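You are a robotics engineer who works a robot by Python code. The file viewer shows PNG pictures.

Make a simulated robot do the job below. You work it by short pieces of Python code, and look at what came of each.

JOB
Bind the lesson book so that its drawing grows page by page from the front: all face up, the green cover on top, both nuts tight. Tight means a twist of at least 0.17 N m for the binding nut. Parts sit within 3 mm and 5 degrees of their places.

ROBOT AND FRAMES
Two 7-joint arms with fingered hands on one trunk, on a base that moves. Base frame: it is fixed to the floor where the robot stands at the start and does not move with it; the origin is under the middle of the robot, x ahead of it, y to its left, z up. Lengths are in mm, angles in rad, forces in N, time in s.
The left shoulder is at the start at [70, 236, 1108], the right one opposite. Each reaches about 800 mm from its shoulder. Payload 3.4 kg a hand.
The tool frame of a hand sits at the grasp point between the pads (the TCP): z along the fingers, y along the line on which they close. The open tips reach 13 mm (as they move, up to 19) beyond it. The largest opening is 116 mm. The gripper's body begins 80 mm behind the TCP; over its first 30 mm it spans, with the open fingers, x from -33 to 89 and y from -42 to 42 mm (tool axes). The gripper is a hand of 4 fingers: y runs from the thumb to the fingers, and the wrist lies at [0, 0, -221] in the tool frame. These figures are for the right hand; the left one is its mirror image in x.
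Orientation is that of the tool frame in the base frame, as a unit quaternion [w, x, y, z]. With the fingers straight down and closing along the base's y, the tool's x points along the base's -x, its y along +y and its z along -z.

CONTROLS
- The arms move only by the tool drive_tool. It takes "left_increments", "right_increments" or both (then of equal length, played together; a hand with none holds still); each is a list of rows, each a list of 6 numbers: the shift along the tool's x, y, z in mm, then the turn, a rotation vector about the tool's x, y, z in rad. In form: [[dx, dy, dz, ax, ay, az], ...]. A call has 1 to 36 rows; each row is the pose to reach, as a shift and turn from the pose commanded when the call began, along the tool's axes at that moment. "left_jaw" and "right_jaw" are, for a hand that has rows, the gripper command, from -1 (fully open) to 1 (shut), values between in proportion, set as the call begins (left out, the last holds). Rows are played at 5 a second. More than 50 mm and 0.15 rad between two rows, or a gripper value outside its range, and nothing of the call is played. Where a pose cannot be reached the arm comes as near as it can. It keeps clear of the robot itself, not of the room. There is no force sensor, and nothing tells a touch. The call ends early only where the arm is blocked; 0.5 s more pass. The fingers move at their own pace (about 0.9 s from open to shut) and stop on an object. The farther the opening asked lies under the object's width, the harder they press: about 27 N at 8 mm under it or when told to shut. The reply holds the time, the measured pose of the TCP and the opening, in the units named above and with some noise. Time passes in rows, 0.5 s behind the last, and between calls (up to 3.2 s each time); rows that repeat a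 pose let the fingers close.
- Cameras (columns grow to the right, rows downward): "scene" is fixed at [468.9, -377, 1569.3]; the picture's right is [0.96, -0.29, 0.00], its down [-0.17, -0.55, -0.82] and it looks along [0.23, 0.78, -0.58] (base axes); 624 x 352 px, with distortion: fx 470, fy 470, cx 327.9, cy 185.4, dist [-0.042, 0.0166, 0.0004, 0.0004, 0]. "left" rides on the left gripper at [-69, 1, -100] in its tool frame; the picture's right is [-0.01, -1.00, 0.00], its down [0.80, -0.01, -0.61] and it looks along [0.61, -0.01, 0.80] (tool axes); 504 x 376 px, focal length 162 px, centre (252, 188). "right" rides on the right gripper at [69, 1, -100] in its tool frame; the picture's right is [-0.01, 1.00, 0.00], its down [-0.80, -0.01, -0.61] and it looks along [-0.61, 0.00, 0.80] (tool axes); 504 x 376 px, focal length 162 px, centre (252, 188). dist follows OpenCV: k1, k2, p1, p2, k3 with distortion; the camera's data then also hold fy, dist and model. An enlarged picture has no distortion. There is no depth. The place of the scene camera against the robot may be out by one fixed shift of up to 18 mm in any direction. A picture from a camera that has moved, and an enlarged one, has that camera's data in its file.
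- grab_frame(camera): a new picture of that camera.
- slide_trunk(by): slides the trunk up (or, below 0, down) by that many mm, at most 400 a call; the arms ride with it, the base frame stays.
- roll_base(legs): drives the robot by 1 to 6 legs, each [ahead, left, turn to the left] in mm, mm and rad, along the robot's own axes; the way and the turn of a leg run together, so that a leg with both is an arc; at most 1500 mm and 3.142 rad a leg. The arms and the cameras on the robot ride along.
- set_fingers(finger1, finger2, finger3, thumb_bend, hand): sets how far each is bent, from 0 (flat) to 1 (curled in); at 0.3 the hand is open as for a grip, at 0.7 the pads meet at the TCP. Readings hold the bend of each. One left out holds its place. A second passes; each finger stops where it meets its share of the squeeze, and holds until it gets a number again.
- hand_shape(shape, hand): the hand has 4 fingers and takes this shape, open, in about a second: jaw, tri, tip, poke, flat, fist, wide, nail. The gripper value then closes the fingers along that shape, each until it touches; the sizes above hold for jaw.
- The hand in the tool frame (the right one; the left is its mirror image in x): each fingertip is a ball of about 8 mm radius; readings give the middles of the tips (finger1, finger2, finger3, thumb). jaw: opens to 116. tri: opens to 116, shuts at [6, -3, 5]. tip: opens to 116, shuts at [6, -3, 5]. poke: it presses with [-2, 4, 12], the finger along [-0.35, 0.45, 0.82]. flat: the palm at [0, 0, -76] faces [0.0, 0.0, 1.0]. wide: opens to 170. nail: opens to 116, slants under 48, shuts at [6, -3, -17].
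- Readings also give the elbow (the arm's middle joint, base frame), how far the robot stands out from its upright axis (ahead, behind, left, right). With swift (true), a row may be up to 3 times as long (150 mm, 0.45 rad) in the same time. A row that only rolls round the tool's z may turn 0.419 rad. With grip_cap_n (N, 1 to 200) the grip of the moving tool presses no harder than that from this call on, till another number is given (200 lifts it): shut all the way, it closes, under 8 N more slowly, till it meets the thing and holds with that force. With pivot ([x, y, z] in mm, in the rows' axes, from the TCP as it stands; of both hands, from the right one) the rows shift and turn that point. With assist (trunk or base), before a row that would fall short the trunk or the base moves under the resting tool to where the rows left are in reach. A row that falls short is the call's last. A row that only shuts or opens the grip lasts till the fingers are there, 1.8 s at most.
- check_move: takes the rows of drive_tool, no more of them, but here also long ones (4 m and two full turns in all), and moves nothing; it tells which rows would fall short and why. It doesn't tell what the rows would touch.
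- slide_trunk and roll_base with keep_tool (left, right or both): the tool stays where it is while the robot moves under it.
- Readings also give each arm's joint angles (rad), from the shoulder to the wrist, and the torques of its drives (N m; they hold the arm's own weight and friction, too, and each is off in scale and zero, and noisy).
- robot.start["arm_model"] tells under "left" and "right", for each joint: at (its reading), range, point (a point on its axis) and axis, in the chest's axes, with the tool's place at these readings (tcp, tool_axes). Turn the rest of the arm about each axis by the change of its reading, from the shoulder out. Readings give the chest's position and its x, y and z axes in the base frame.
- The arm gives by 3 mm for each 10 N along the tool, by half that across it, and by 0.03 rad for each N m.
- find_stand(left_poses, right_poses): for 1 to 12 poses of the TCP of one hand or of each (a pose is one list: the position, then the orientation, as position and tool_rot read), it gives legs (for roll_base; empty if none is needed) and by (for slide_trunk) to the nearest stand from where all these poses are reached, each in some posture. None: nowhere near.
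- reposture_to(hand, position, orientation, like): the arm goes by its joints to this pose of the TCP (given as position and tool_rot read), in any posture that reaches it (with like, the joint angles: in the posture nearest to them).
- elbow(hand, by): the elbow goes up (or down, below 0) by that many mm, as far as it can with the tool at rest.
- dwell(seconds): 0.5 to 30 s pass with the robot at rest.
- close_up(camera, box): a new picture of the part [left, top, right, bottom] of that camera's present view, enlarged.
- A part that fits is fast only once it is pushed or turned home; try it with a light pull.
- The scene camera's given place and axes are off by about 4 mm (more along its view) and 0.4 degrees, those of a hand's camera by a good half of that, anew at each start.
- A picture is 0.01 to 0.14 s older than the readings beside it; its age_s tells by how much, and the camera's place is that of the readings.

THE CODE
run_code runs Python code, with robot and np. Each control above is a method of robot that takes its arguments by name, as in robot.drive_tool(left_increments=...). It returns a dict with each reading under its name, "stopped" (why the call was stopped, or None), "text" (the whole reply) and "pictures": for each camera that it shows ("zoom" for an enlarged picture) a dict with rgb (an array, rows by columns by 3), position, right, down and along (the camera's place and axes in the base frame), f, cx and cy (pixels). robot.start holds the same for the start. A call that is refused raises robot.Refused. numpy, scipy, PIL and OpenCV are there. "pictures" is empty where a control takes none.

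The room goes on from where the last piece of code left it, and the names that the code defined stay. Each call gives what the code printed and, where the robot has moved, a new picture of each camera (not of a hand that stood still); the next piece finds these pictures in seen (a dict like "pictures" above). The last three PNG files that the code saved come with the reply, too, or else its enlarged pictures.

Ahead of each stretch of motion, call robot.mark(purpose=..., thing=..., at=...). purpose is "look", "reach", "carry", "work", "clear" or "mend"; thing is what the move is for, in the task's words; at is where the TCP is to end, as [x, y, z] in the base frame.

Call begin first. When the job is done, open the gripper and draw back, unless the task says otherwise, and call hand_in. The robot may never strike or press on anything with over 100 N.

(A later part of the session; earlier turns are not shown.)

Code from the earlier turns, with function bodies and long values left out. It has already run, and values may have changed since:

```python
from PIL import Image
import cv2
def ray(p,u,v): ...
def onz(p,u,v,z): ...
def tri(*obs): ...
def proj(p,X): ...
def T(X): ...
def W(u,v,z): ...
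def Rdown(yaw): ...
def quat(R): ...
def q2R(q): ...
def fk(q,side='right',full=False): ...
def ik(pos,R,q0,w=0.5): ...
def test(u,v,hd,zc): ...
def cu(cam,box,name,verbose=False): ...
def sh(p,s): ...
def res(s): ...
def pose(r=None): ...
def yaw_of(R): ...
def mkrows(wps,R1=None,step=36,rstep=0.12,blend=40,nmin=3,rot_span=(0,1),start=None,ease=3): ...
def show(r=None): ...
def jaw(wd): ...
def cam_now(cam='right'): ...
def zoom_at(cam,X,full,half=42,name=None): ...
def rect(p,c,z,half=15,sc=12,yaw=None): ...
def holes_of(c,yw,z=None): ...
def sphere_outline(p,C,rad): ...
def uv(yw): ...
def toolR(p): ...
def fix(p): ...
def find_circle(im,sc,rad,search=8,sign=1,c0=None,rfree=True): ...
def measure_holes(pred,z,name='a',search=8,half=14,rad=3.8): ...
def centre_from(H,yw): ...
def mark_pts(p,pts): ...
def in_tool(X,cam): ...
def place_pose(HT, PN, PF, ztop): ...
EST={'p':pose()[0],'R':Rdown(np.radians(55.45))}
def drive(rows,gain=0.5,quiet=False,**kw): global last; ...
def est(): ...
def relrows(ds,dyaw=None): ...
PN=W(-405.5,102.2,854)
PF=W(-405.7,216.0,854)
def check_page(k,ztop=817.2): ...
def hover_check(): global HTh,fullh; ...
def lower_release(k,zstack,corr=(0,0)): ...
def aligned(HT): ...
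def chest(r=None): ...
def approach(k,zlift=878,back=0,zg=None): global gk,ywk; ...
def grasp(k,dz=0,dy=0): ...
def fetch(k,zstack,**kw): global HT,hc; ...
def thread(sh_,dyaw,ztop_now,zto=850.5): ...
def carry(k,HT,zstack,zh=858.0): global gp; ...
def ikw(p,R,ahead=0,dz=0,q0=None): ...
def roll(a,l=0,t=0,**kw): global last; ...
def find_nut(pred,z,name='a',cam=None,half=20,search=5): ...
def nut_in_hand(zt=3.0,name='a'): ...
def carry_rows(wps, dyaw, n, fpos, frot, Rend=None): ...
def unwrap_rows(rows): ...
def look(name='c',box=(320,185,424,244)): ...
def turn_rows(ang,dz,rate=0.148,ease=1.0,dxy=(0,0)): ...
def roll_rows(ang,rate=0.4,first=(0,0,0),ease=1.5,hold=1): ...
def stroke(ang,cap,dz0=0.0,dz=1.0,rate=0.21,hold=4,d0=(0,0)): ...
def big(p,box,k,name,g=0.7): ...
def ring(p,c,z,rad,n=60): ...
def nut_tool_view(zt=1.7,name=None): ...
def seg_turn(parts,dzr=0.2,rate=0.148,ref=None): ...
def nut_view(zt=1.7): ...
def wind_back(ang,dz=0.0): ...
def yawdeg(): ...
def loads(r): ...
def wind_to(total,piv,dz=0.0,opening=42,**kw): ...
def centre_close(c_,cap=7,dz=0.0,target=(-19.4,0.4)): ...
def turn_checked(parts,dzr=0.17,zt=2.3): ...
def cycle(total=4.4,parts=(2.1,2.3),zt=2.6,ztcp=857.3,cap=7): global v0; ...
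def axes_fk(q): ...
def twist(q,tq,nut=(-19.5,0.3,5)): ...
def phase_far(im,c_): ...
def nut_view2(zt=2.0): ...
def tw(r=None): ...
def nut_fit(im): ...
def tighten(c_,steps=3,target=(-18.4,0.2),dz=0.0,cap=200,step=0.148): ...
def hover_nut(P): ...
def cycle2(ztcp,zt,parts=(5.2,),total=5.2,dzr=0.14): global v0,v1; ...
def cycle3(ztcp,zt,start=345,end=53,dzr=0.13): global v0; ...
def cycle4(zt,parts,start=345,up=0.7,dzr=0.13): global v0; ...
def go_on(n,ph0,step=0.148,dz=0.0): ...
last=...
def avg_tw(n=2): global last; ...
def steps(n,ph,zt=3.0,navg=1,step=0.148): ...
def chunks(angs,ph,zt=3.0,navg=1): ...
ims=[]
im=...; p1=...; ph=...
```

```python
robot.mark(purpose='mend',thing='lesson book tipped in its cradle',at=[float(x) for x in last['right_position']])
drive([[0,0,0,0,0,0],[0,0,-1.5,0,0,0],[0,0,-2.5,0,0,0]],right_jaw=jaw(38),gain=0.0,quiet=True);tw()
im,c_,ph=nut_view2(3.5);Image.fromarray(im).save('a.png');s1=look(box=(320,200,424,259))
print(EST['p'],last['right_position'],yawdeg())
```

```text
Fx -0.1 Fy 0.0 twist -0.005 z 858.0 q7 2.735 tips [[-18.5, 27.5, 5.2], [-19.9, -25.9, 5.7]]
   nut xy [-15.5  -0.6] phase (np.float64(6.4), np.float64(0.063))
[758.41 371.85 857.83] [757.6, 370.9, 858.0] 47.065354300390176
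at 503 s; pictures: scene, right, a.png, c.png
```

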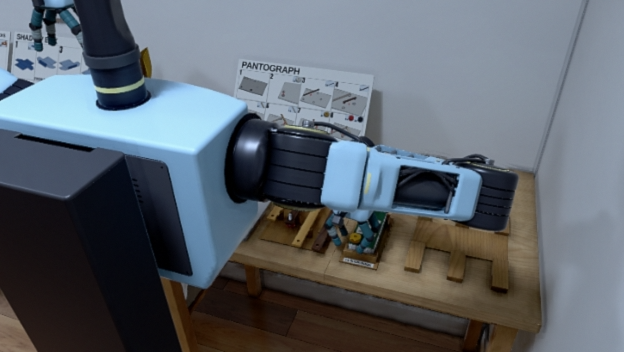

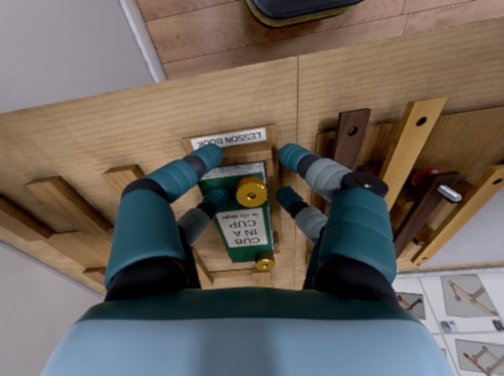

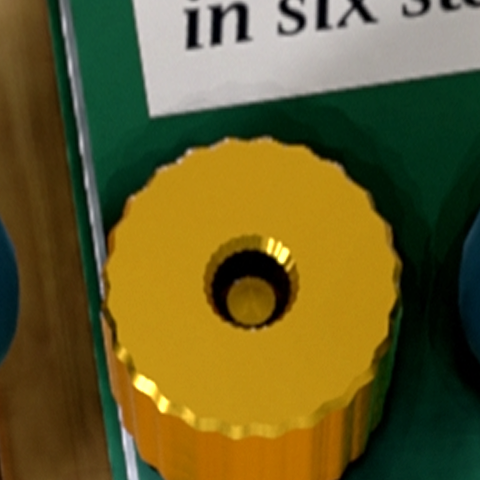

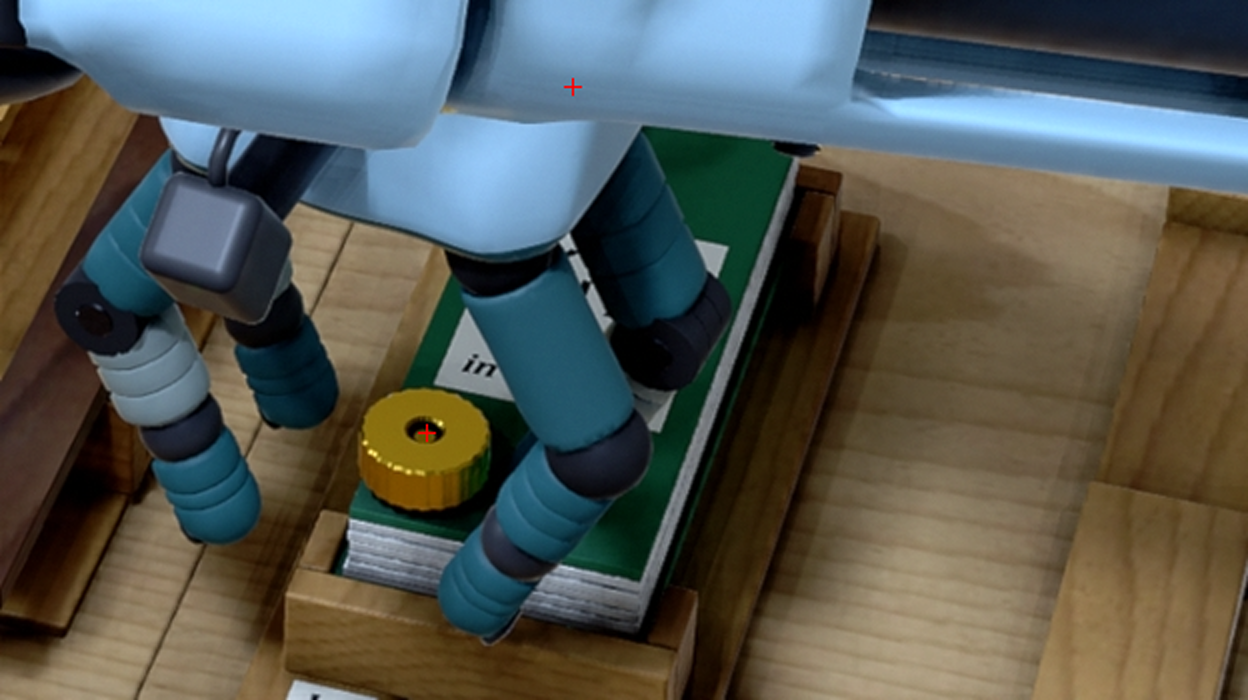

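```python
robot.mark(purpose='work',thing='right binding nut on the near post',at=[769.0,365.0,857.5])
rows=roll_rows(-np.radians(39),rate=0.36,hold=0)
drive(rows,pivot=[-16.6,-0.6,0],swift=True,gain=0.3,quiet=True)
im,c_,ph=nut_view2(3.5);print(EST['p'],last['right_position'],yawdeg());v=nut_view(3.5)
Image.fromarray(im).save('a.png');s1=look(box=(320,200,424,259))
```

```text
nut xy [-15.9  -0.4] phase (np.float64(-0.0), np.float64(0.083))
[768.62 366.96 857.69] [769.1, 366.7, 857.4] 86.05961326718398
   nut xy [-15.9  -0.4] n 0 phase 0.0 tip edge -0.80 depth 1.43
at 504 s; pictures: scene, right, a.png, c.png
```

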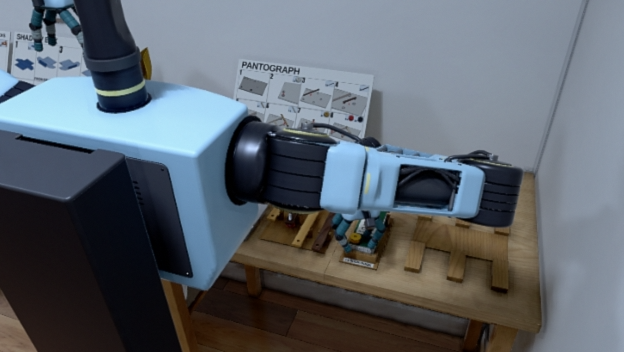

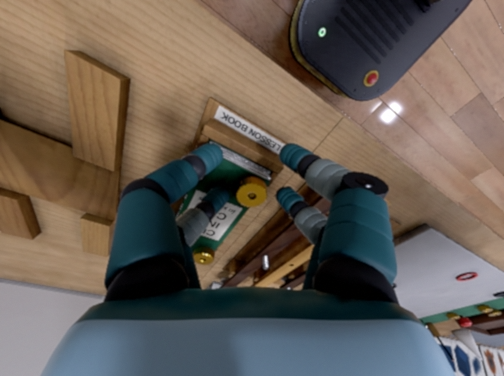

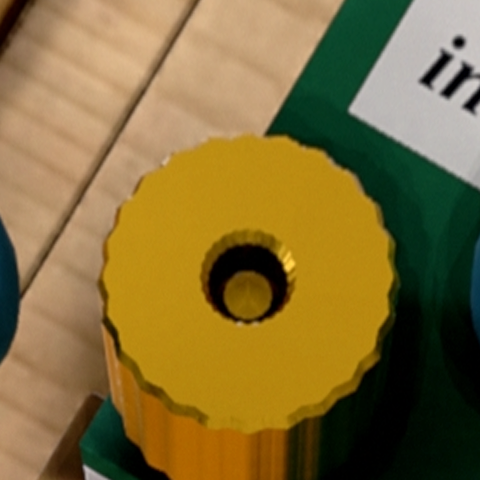

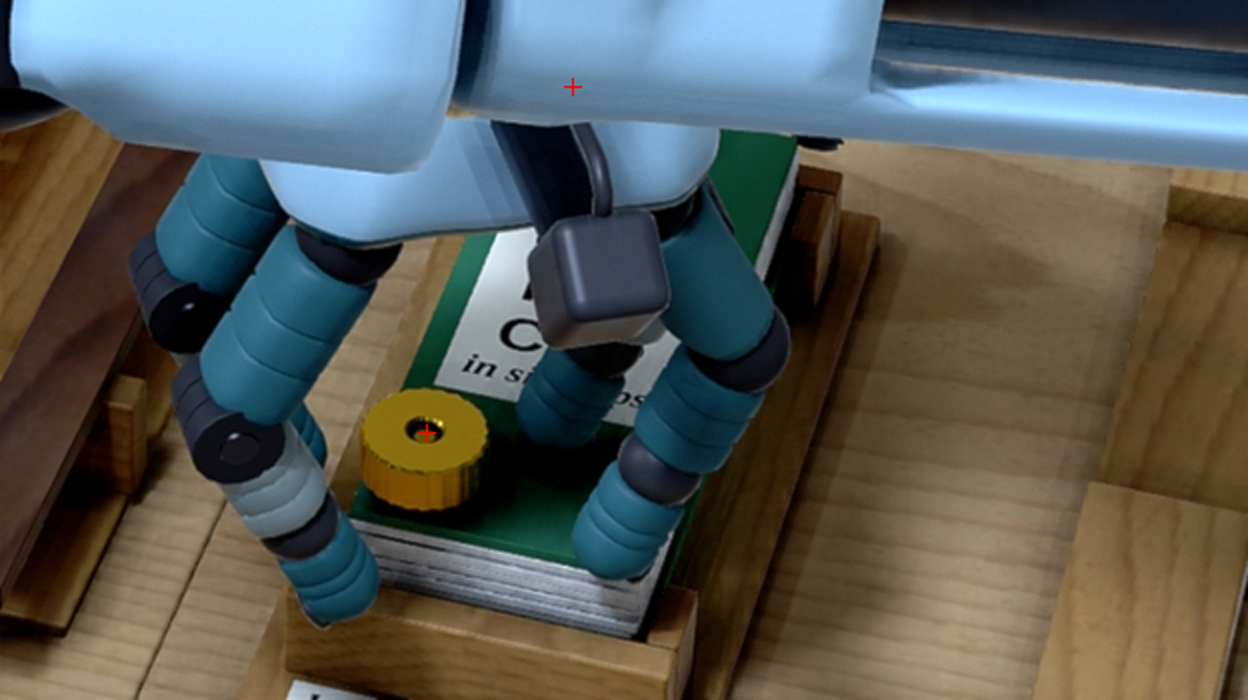

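```python
def careful(n,ph,c0,zt=3.0,navg=1,step=0.13):
    ims=[];tot=0
    for i in range(n):
        drive([[0,0,0,0,0,step]],pivot=[-18.8,0.3,0],gain=0.0,quiet=True);w=avg_tw(navg)
        im,c1,p1=nut_view2(zt);ims.append(im);sl=(ph-p1+3.0)%15-3.0;tot+=np.degrees(step)-sl
        print('   slip %.1f of %.1f; nut %.1f'%(sl,np.degrees(step),tot),'yaw %.1f'%yawdeg(),'q7',last['right_joint angles'][6]);ph=p1
        if np.hypot(w[0],w[1])>5 or abs(c1[0]-c0[0])>1.3 or last['right_joint angles'][6]>2.86 or (i>0 and sl>4): break
    Image.fromarray(np.hstack(ims[-4:])).resize((360*len(ims[-4:]),360)).save('a.png');cu('scene',(335,200,415,256),'c');return ph
drive([[2.2,-0.7,0.3,0,0,0]]*8,right_jaw=1,grip_cap_n=200,gain=0.0,quiet=True);tw()
im,c0,ph=nut_view2(3.0)
if abs(c0[0]+17.8)<1.0: ph=careful(5,ph,c0)
```

```text
Fx -2.2 Fy -0.9 twist -0.074 z 858.1 q7 2.028 tips [[-19.1, 16.5, 3.5], [-18.9, -17.5, 3.8]]
   nut xy [-19.1  -0.3] phase (np.float64(0.0), np.float64(0.076))
at 508 s; pictures: scene, right, 820_zoom.png
```

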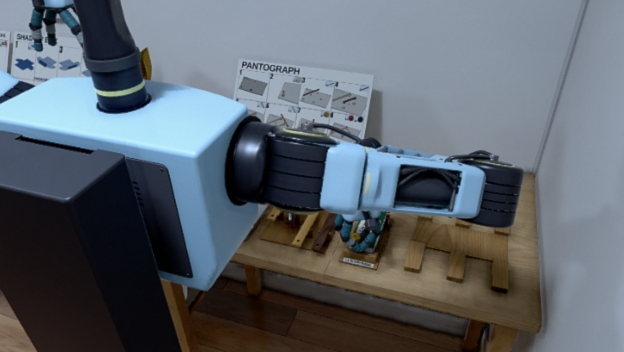

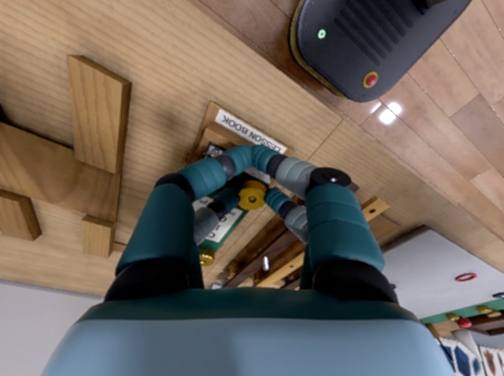

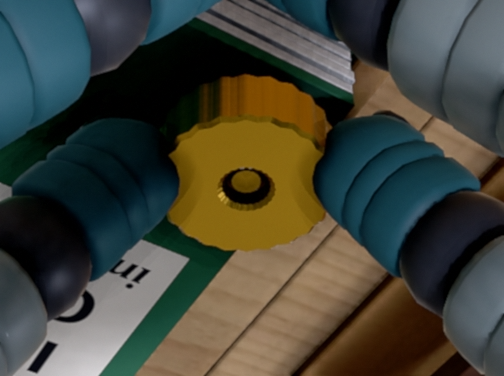

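```python
ph=careful(5,ph,c0)
```

```text
twists [0.04 0.11] mean [-0.53 -0.8   0.08] tips [[-19.1, 16.5, 3.5], [-18.9, -17.5, 3.8]] z 857.0
   nut xy [-18.9  -0.4] phase (np.float64(-7.5), np.float64(0.07))
   slip 7.5 of 7.4; nut -0.1 yaw 78.6 q7 2.157
   twists [0.14 0.13] mean [-0.48 -0.92  0.14] tips [[-19.1, 16.5, 3.5], [-18.9, -17.5, 3.8]] z 856.9
   nut xy [-18.7  -0.2] phase (np.float64(0.6), np.float64(0.089))
   slip 6.9 of 7.4; nut 0.5 yaw 71.2 q7 2.297
at 518 s; pictures: scene, right, a.png, c.png
```

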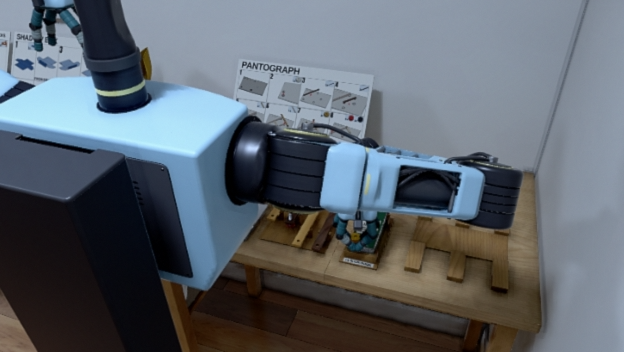

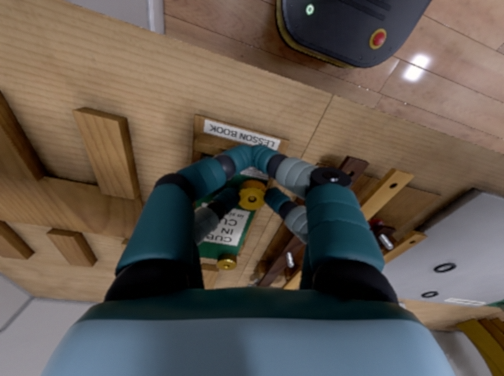

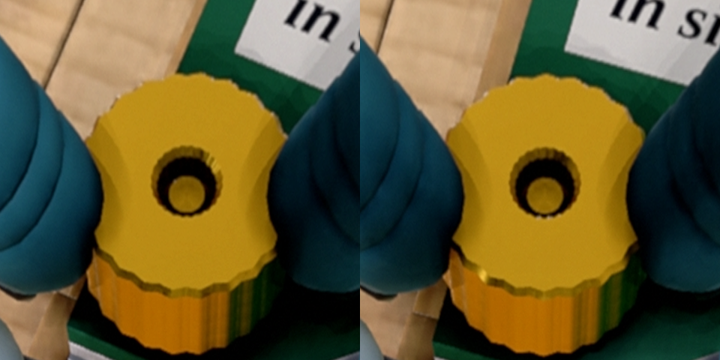

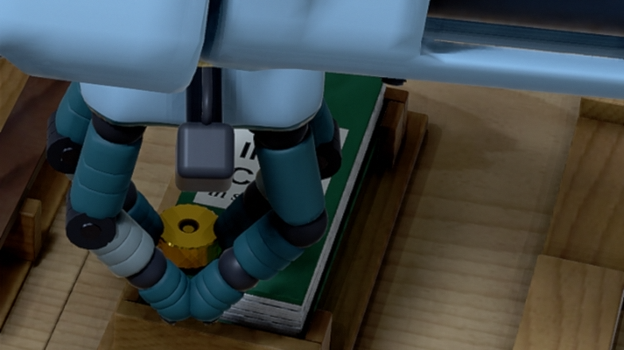

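```python
ph=careful(1,ph,c0,navg=2,step=0.12)
```

```text
twists [0.26 0.18 0.17] mean [-1.77 -1.19  0.2 ] tips [[-19.1, 16.5, 3.5], [-18.9, -17.5, 3.8]] z 856.9
   nut xy [-19.2   0. ] phase (np.float64(-6.0), np.float64(0.07))
   slip 6.6 of 6.9; nut 0.3 yaw 64.3 q7 2.421
at 525 s; pictures: scene, right, a.png, c.png
```

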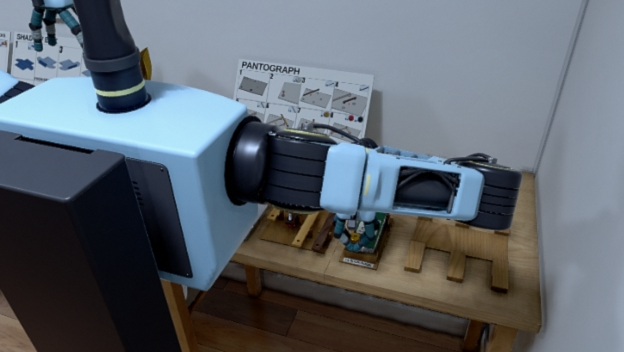

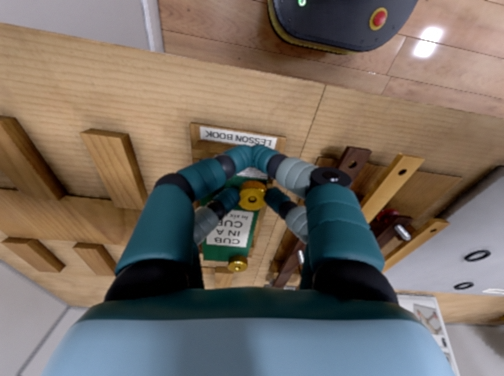

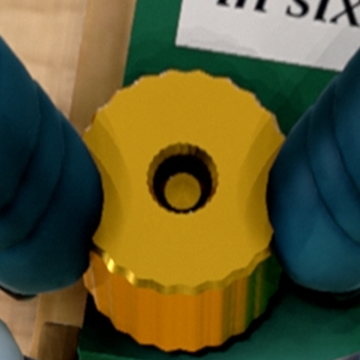

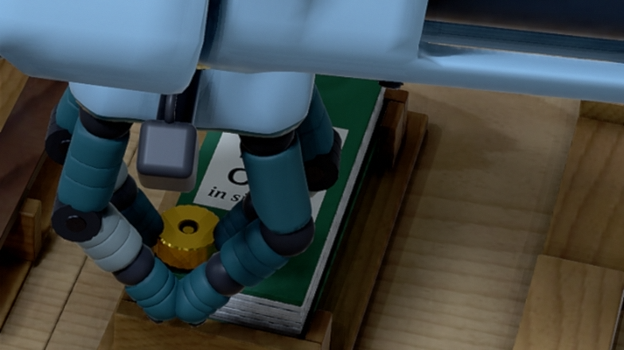

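```python
drive([[-0.4,0,0,0,0,0.10]],pivot=[-18.8,0.3,0],gain=0.0,quiet=True);w=avg_tw(2)
im,c1,p1=nut_view2(3.0);print('   slip %.1f of 5.7'%((ph-p1+3.)%15-3.),'yaw %.1f'%yawdeg());ph=p1
Image.fromarray(im).save('a.png');s1=cu('scene',(335,200,415,256),'c')
```

```text
twists [0.11 0.05 0.03] mean [-7.91 -0.56  0.06] tips [[-19.2, 16.0, 4.4], [-19.4, -15.9, 3.9]] z 857.9
   nut xy [-21.4  -0.3] phase (np.float64(2.8), np.float64(0.084))
   slip 6.2 of 5.7 yaw 58.6
at 532 s; pictures: scene, right, a.png, c.png
```

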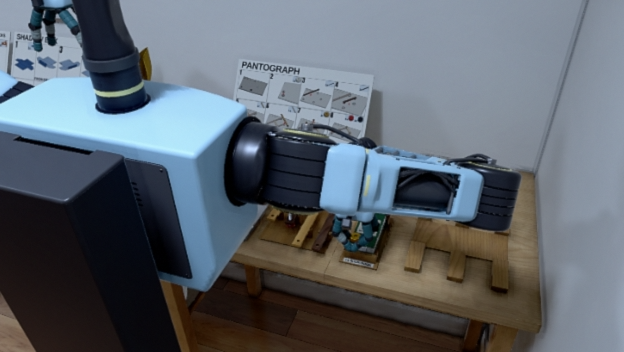

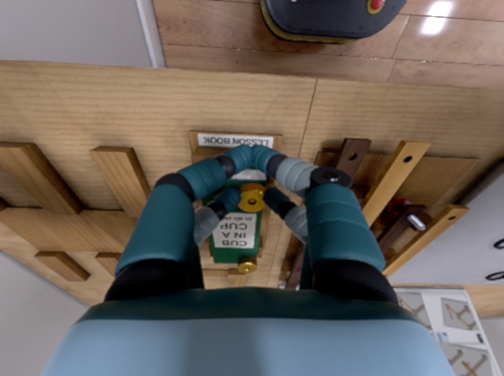

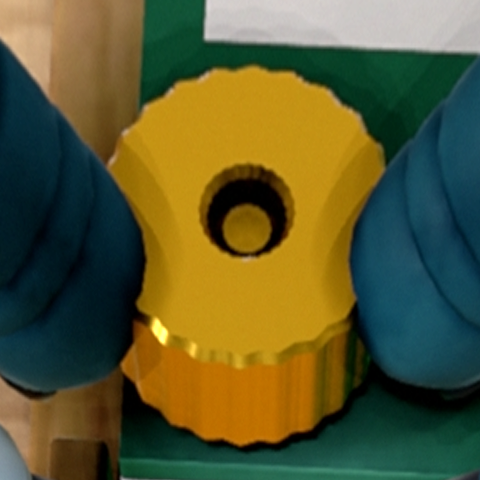

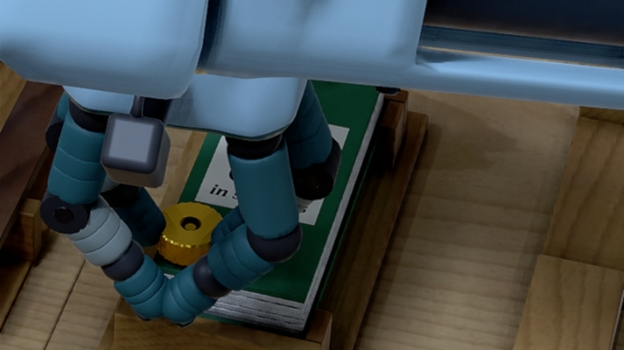

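```python
wind_to(np.radians(76-yawdeg()),[-19.0,0.1,0],dz=0.0,opening=38,quiet=True);tw()
im,c_,ph=nut_view2(3.0);print(EST['p'],last['right_position'],yawdeg(),last['right_bend'])
Image.fromarray(im).save('a.png');s1=look(box=(320,200,424,259))
```

```text
Fx -0.1 Fy -0.3 twist 0.010 z 857.5 q7 2.204 tips [[-18.4, 26.7, 5.7], [-18.9, -27.3, 4.7]]
   nut xy [-17.1  -0.7] phase (np.float64(4.5), np.float64(0.075))
[766.17 365.75 857.42] [766.3, 366.4, 857.5] 76.00465758560304 [0.57, 0.57, 0.57, 0.57]
at 535 s; pictures: scene, right, a.png, c.png
```

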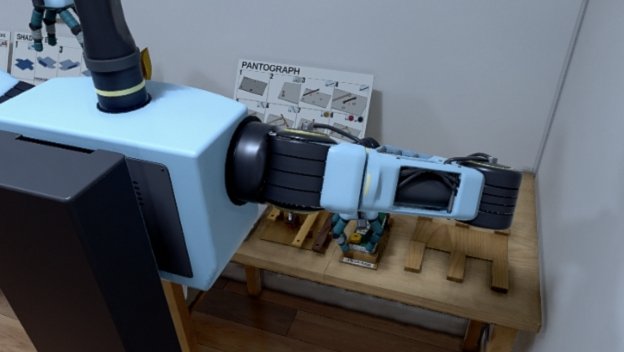

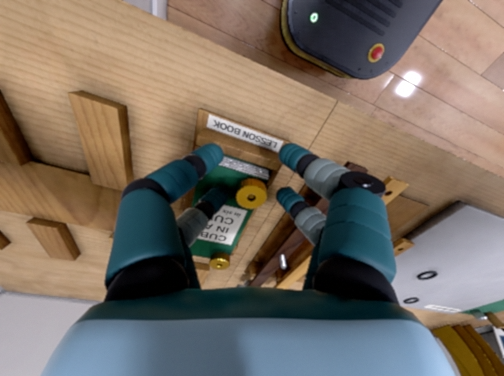

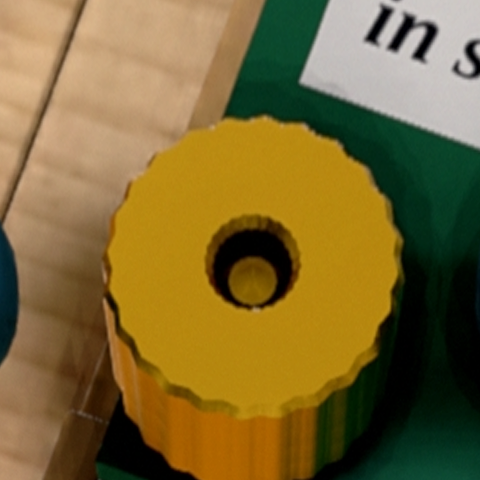

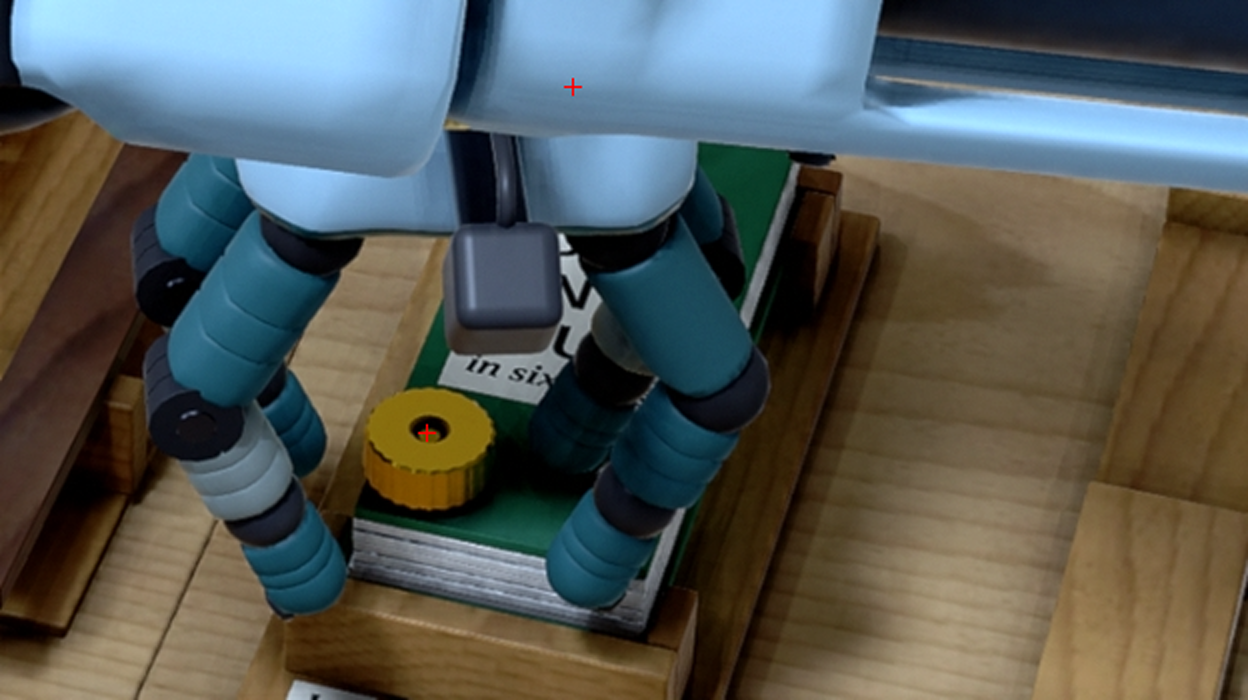

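```python
drive([[0.3,-0.9,0.6,0,0,0]],gain=0.0,quiet=True)
last=robot.set_fingers(finger2=0.76,finger3=0.76,hand='right');tw();print(last['text'][:900])
im,c0,ph=nut_view2(2.6)
Image.fromarray(im).save('a.png');s1=cu('scene',(335,200,415,256),'c')
```

```text
Fx -0.1 Fy -0.4 twist 0.008 z 855.6 q7 2.203 tips [[-19.2, 18.2, 4.3], [-18.8, -17.3, 3.5]]
time_s: 536.6
left_position: [235.2, 700.0, 1249.6]
left_tool_rot: [-0.001, -0.465, 0.885, -0.002]
left_width: 115.8
left_shape: jaw
left_bend: [0.3, 0.3, 0.3, 0.3]
left_fingertips: [[-19.3, 66.6, 5.0], [19.0, 66.0, 4.4], [19.3, -65.8, 4.0], [-19.4, -66.6, 5.9]]
left_joint angles: [0.213, 2.075, 0.241, 1.861, -0.939, 1.831, -1.187]
left_joint torques: [4.49, 6.65, 4.44, -2.88, -0.02, 0.0, -0.12]
left_elbow: [7.1, 519.8, 1375.6]
right_position: [766.5, 366.0, 855.6]
right_tool_rot: [-0.002, -0.616, 0.788, 0.001]
right_width: 38.5
right_shape: fingers
right_bend: [0.57, 0.63, 0.64, 0.57]
right_fingertips: [[19.2, 25.9, 5.0], [-19.2, 18.2, 4.3], [-18.8, -17.3, 3.5], [19.1, -26.8, 4.8]]
right_joint angles: [1.045, 1.138, -1.518, 2.086, -1.976, 1.314, 2.203]
right_joint torques: [7.37, 2.77, 4.95, 1.4, -0.04, 0.01, 0.06]
right_elbow: [852.7, 85.0, 1165.1]
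trunk travel left (down, up): [-745.0
   nut xy [-18.2   0.2] phase (np.float64(4.9), np.float64(0.08))
at 537 s; pictures: scene, a.png, c.png
```

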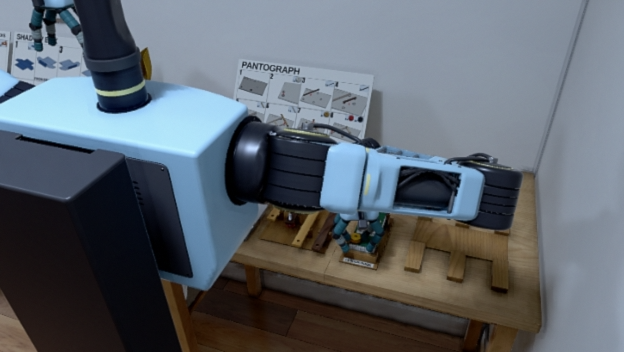

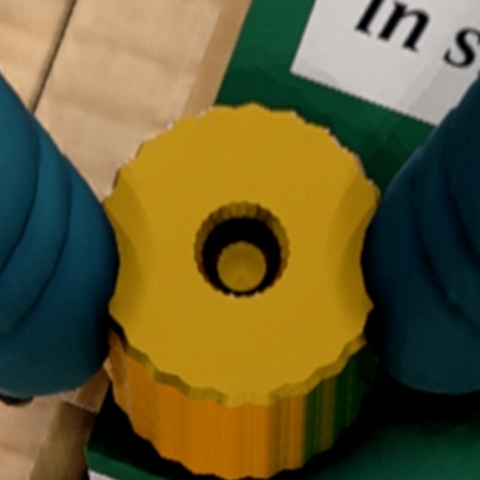

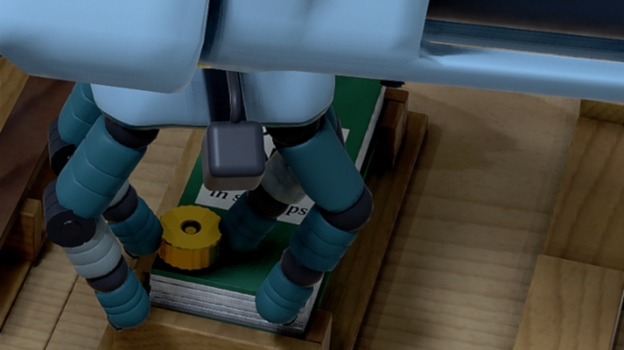

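```python
p,R=pose();X=p+R@np.array([c0[0]-0.8,c0[1],2.0]);print('near nut',T(X),T(PN))
full=fix(cam_now());zp=fix(zoom_at('right',PF,full));im2,back=rect(zp,PF,854.3,half=20,sc=12)
im2=np.ascontiguousarray(im2);cv2.circle(im2,(240,240),int(12.3*12),(255,0,0),1);Image.fromarray(im2).save('a.png')
```

```text
near nut [-404.51  104.29  853.56] [-405.5  102.2  854. ]
at 537 s; pictures: a.png
```

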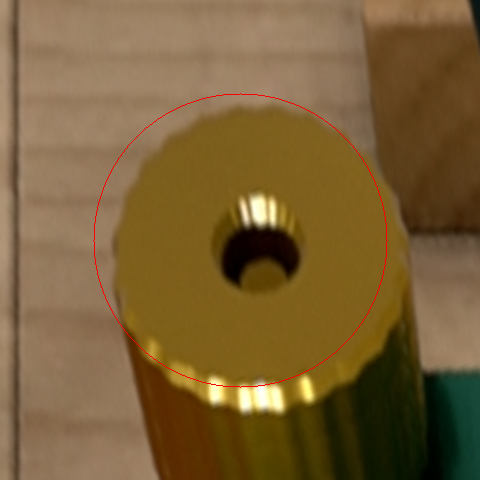

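```python
Xf=W(-404.4,217.0,857.9);Rf=Rdown(np.radians(216))
goal=Xf-Rf@np.array([-18.8,0.2,0])
robot.mark(purpose='reach',thing='binding nut on the far post',at=[float(x) for x in goal])
p0,R0=est()
rows=mkrows([p0+[0,0,27],goal+[0,0,26],goal],Rf,start=est(),step=20,rstep=0.145,blend=12,rot_span=(0.09,0.88),ease=2)
rows=[[0,0,0,0,0,0]]*2+rows
print(len(rows),np.abs(np.diff(np.array(rows),axis=0)).max(0))
ck=robot.check_move(right_increments=rows);print(ck['text'][:300])
```

```text
26 [8.14 3.   8.66 0.   0.   0.14]
every row is in reach
right fingertips at the last pose, as now bent (base frame): [[881.0, 478.0, 854.0], [845.0, 462.0, 855.0], [825.0, 491.0, 855.0], [849.0, 521.0, 854.0]]
at 537 s; pictures: scene
```

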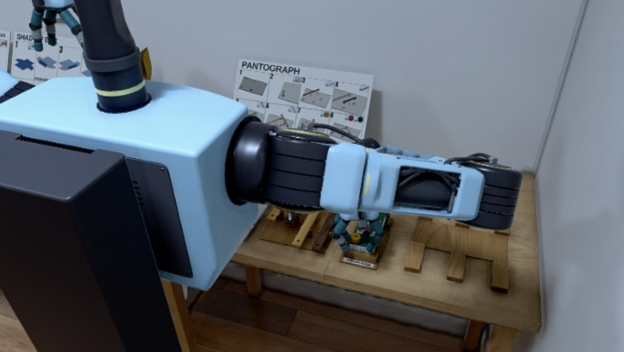

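```python
drive(rows,right_jaw=jaw(38),gain=0.3);tw()
print(last['right_shape'],last['right_fingertips'])
im,c_,ph=nut_view2(3.3);v=nut_view(3.3);print(EST['p'],last['right_position'],yawdeg())
Image.fromarray(im).save('a.png');s1=look(box=(320,190,424,249))
```

```text
t 542.3 stop None pos [850.4 487.3 859.1] T [-398.15  234.1   859.1 ] yaw -143.89 tilt [-1.6  1.2] w 37.3
   q [1.234, 0.759, -1.571, 1.417, -1.782, 1.302, -0.552] tq [11.5, 1.06, 5.64, 0.6, -0.06, -0.12, 0.0] elbowT [-236.  -11. 1167.] tips [[18.6, 27.4, 4.9], [-19.1, 27.2, 5.4], [-19.5, -27.0, 4.7], [19.1, -26.8, 4.8]]
   dev [ 0.3 -0.7  1.2] [1.9 0.6 1.9]
   Fx 0.5 Fy -0.2 twist -0.049 z 859.1 q7 -0.552 tips [[-19.1, 27.2, 5.4], [-19.5, -27.0, 4.7]]
tip [[18.6, 27.4, 4.9], [-19.1, 27.2, 5.4], [-19.5, -27.0, 4.7], [19.1, -26.8, 4.8]]
   nut xy [-14.9  -0.6] phase (np.float64(2.6), np.float64(0.07))
   nut xy [-14.9  -0.6] n 0 phase 0.0 tip edge -0.84 depth 1.38
[850.52 487.83 858.26] [850.4, 487.3, 859.1] -143.98363502453802
at 542 s; pictures: scene, right, a.png, c.png
```

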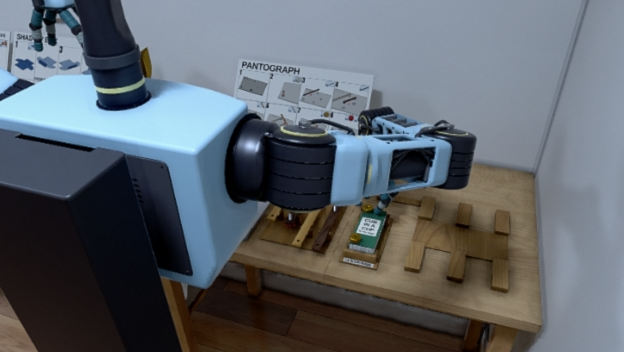

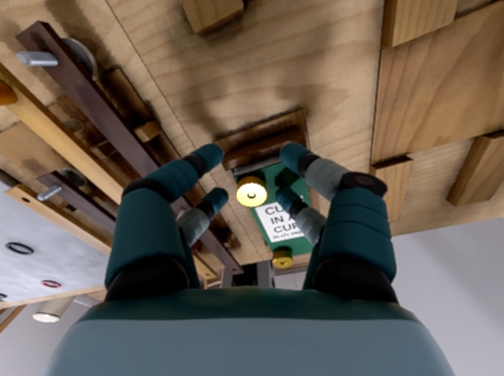

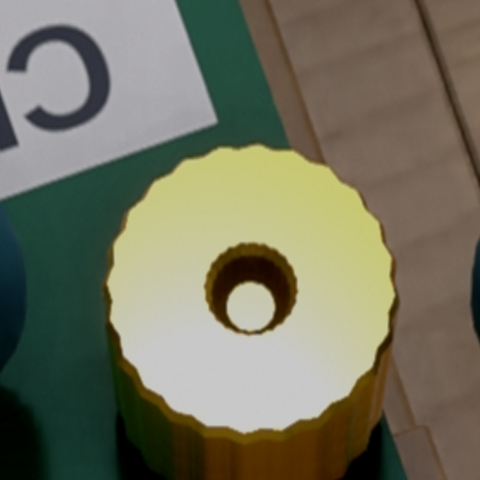

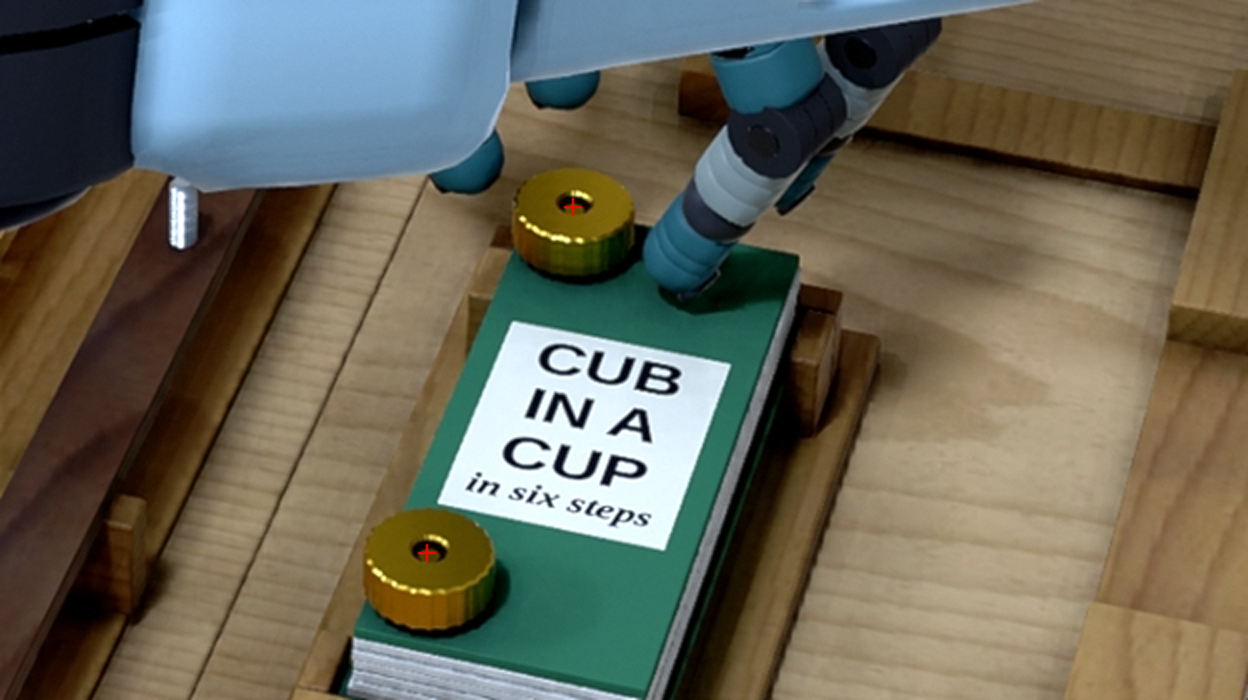

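```python
robot.mark(purpose='work',thing='binding nut on the far post',at=[float(x) for x in last['right_position']])
drive([[1.4,-0.8,1.2,0,0,0]],gain=0.0,quiet=True)
im,c_,ph=nut_view2(3.2);print(last['right_position'])
dx=float(c_[0]+17.7);dx=dx if abs(dx)>0.5 else 0.0
drive([[dx,0,0,0,0,0]]*7,right_jaw=1,grip_cap_n=200,gain=0.0,quiet=True);tw()
im,c0,ph=nut_view2(3.2)
if abs(c0[0]+17.8)<1.6: ph=careful(3,ph,c0,zt=3.2,step=0.148)
```

```text
nut xy [-16.1  -0.2] phase (np.float64(2.4), np.float64(0.067))
[850.0, 489.5, 858.4]
   Fx 0.0 Fy -0.2 twist 0.020 z 856.9 q7 -0.56 tips [[-19.1, 18.1, 3.6], [-19.0, -18.3, 4.5]]
   nut xy [-19.2  -0.3] phase (np.float64(2.5), np.float64(0.074))
   twists [0.19 0.18] mean [ 0.31 -0.66  0.19] tips [[-19.1, 17.2, 4.0], [-19.9, -16.4, 3.8]] z 857.6
   nut xy [-19.4   0. ] phase (np.float64(-4.7), np.float64(0.076))
   slip 7.2 of 8.5; nut 1.3 yaw -152.5 q7 -0.419
   twists [0.16 0.09] mean [-4.41 -0.14  0.13] tips [[-18.8, 16.0, 4.1], [-19.4, -16.0, 4.1]] z 857.6
   nut xy [-23.4  -0.1] phase (np.float64(0.6), np.float64(0.079))
   slip 9.7 of 8.5; nut 0.1 yaw -160.9 q7 -0.269
at 547 s; pictures: scene, right, a.png, c.png
```

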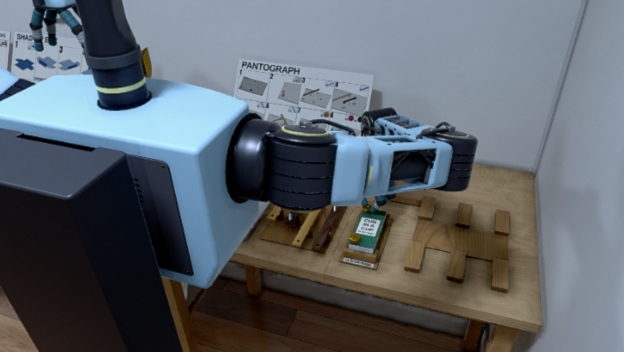

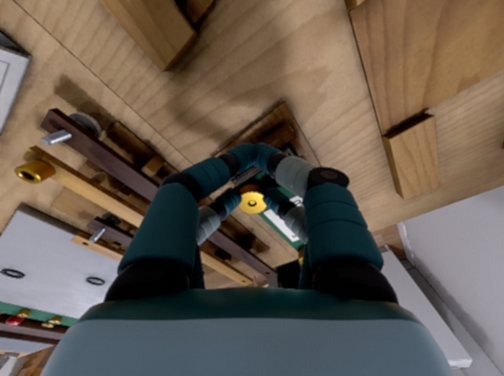

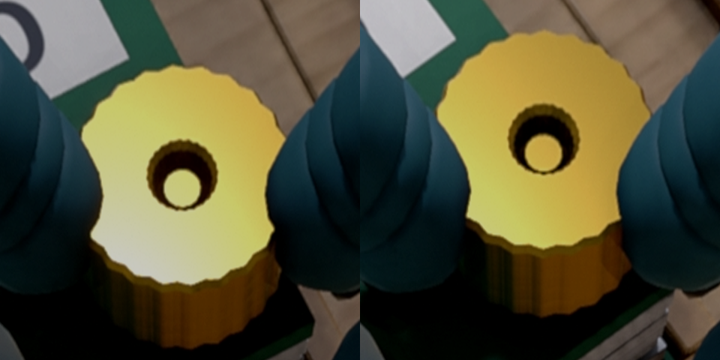

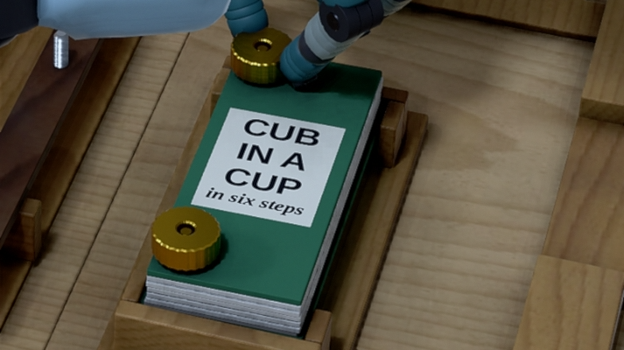

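```python
wind_to(np.radians(20),[-19.5,0.1,0],dz=0.0,opening=36,quiet=True);tw()
im,c_,ph=nut_view2(3.2);print(EST['p'],last['right_position'],yawdeg())
Image.fromarray(im).save('a.png');s1=look(box=(320,190,424,249))
```

```text
Fx 0.3 Fy -0.3 twist -0.051 z 857.5 q7 -0.607 tips [[-18.7, 26.3, 4.5], [-19.2, -27.0, 5.1]]
   nut xy [-19.8  -0.3] phase (np.float64(5.2), np.float64(0.076))
[851.62 491.52 857.19] [851.2, 492.1, 857.5] -140.95063414062048
at 549 s; pictures: scene, right, a.png, c.png
```

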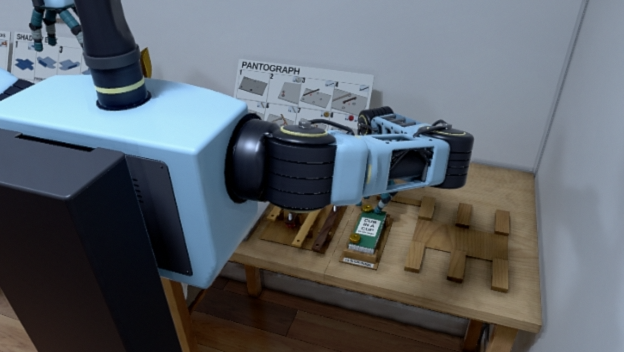

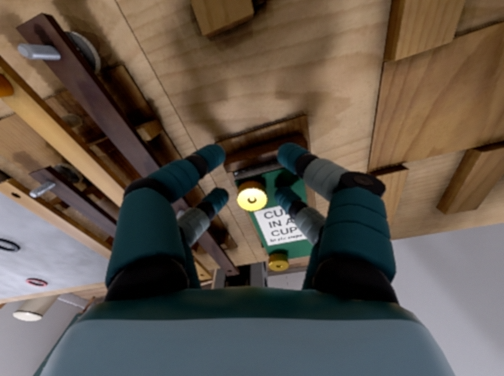

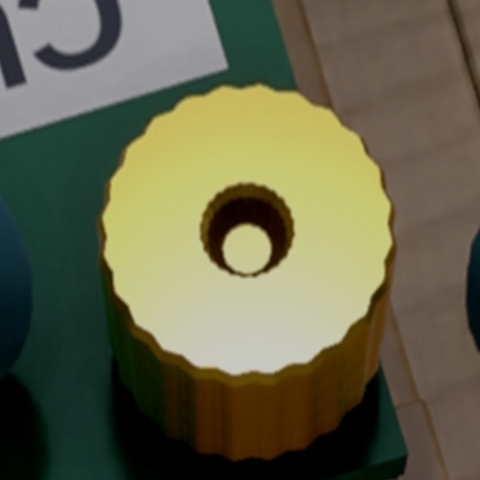

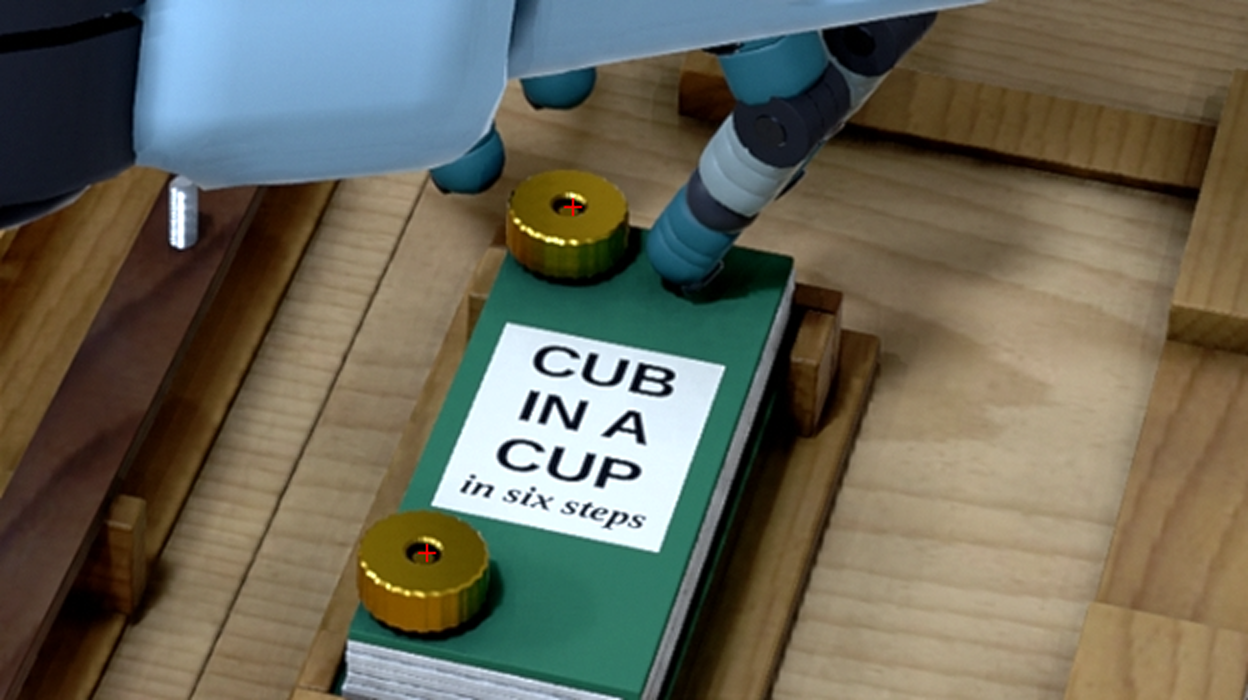

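```python
drive([[-2.2,-0.5,0.3,0,0,0]]*8,right_jaw=1,grip_cap_n=200,gain=0.0,quiet=True);tw()
im,c0,ph=nut_view2(3.0)
def careful2(n,ph,c0,zt=3.0,navg=2,step=0.09):
    ims=[];tot=0;best=0
    for i in range(n):
        drive([[0,0,0,0,0,step*(1.6 if i==0 else 1)]],pivot=[-18.8,0.3,0],gain=0.0,quiet=True);w=avg_tw(navg);st=np.degrees(step*(1.6 if i==0 else 1))
        im,c1,p1=nut_view2(zt);ims.append(im);sl=(ph-p1+3.0)%15-3.0;tot+=st-sl
        print('   slip %.1f of %.1f; nut %.1f'%(sl,st,tot),'yaw %.1f'%yawdeg());ph=p1;best=max(best,w[2])
        if np.hypot(w[0],w[1])>5 or abs(c1[0]-c0[0])>1.3 or w[2]<best-0.08: break
    Image.fromarray(np.hstack(ims[-4:])).resize((360*len(ims[-4:]),360)).save('a.png');cu('scene',(335,200,415,256),'c');return ph
if abs(c0[0]+17.6)<1.2: ph=careful2(3,ph,c0)
```

```text
Fx 0.2 Fy -0.7 twist -0.059 z 857.5 q7 -0.599 tips [[-19.4, 17.4, 4.4], [-19.7, -17.9, 4.3]]
   nut xy [-19.1  -0.4] phase (np.float64(4.9), np.float64(0.076))
at 553 s; pictures: scene, right, 891_zoom.png
```

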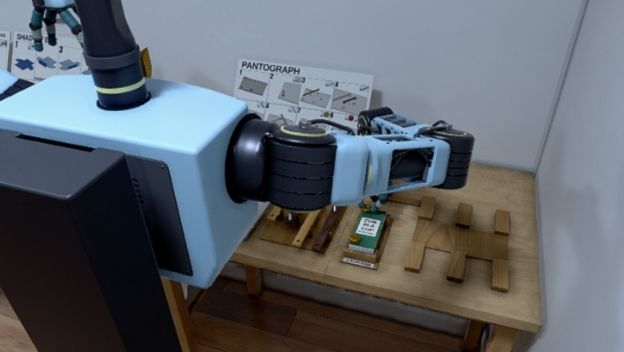

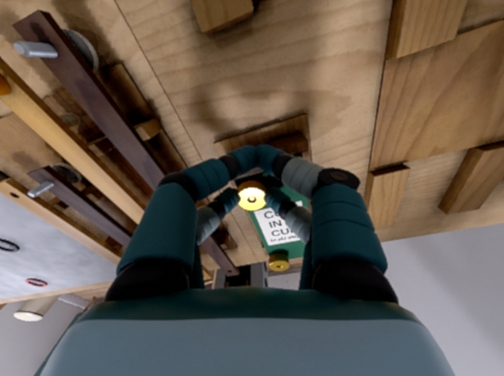

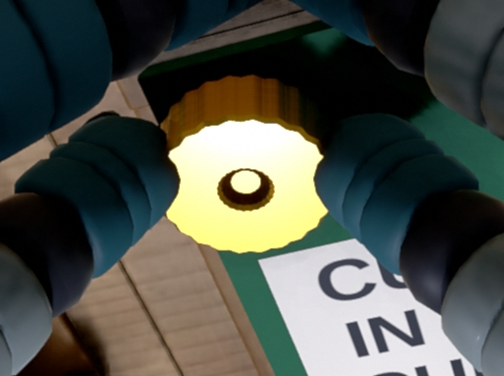

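```python
ph=careful2(3,ph,c0,step=0.08)
```

```text
twists [0.19 0.06 0.16] mean [-0.97 -0.12  0.14] tips [[-19.4, 17.4, 4.4], [-19.7, -17.9, 4.3]] z 858.3
   nut xy [-18.8  -0.2] phase (np.float64(-1.0), np.float64(0.075))
   slip 5.9 of 7.3; nut 1.4 yaw -148.3
   twists [0.31 0.21 0.21] mean [-0.66 -0.93  0.24] tips [[-19.4, 17.4, 4.4], [-19.7, -17.9, 4.3]] z 857.1
   nut xy [-18.4  -0. ] phase (np.float64(-4.9), np.float64(0.077))
   slip 3.9 of 4.6; nut 2.1 yaw -152.9
   twists [0.32 0.28 0.29] mean [-0.82 -0.56  0.3 ] tips [[-19.4, 17.4, 4.4], [-19.7, -17.9, 4.3]] z 857.2
   nut xy [-17.6  -0.1] phase (np.float64(6.6), np.float64(0.076))
   slip 3.5 of 4.6; nut 3.2 yaw -157.5
at 568 s; pictures: scene, right, a.png, c.png
```

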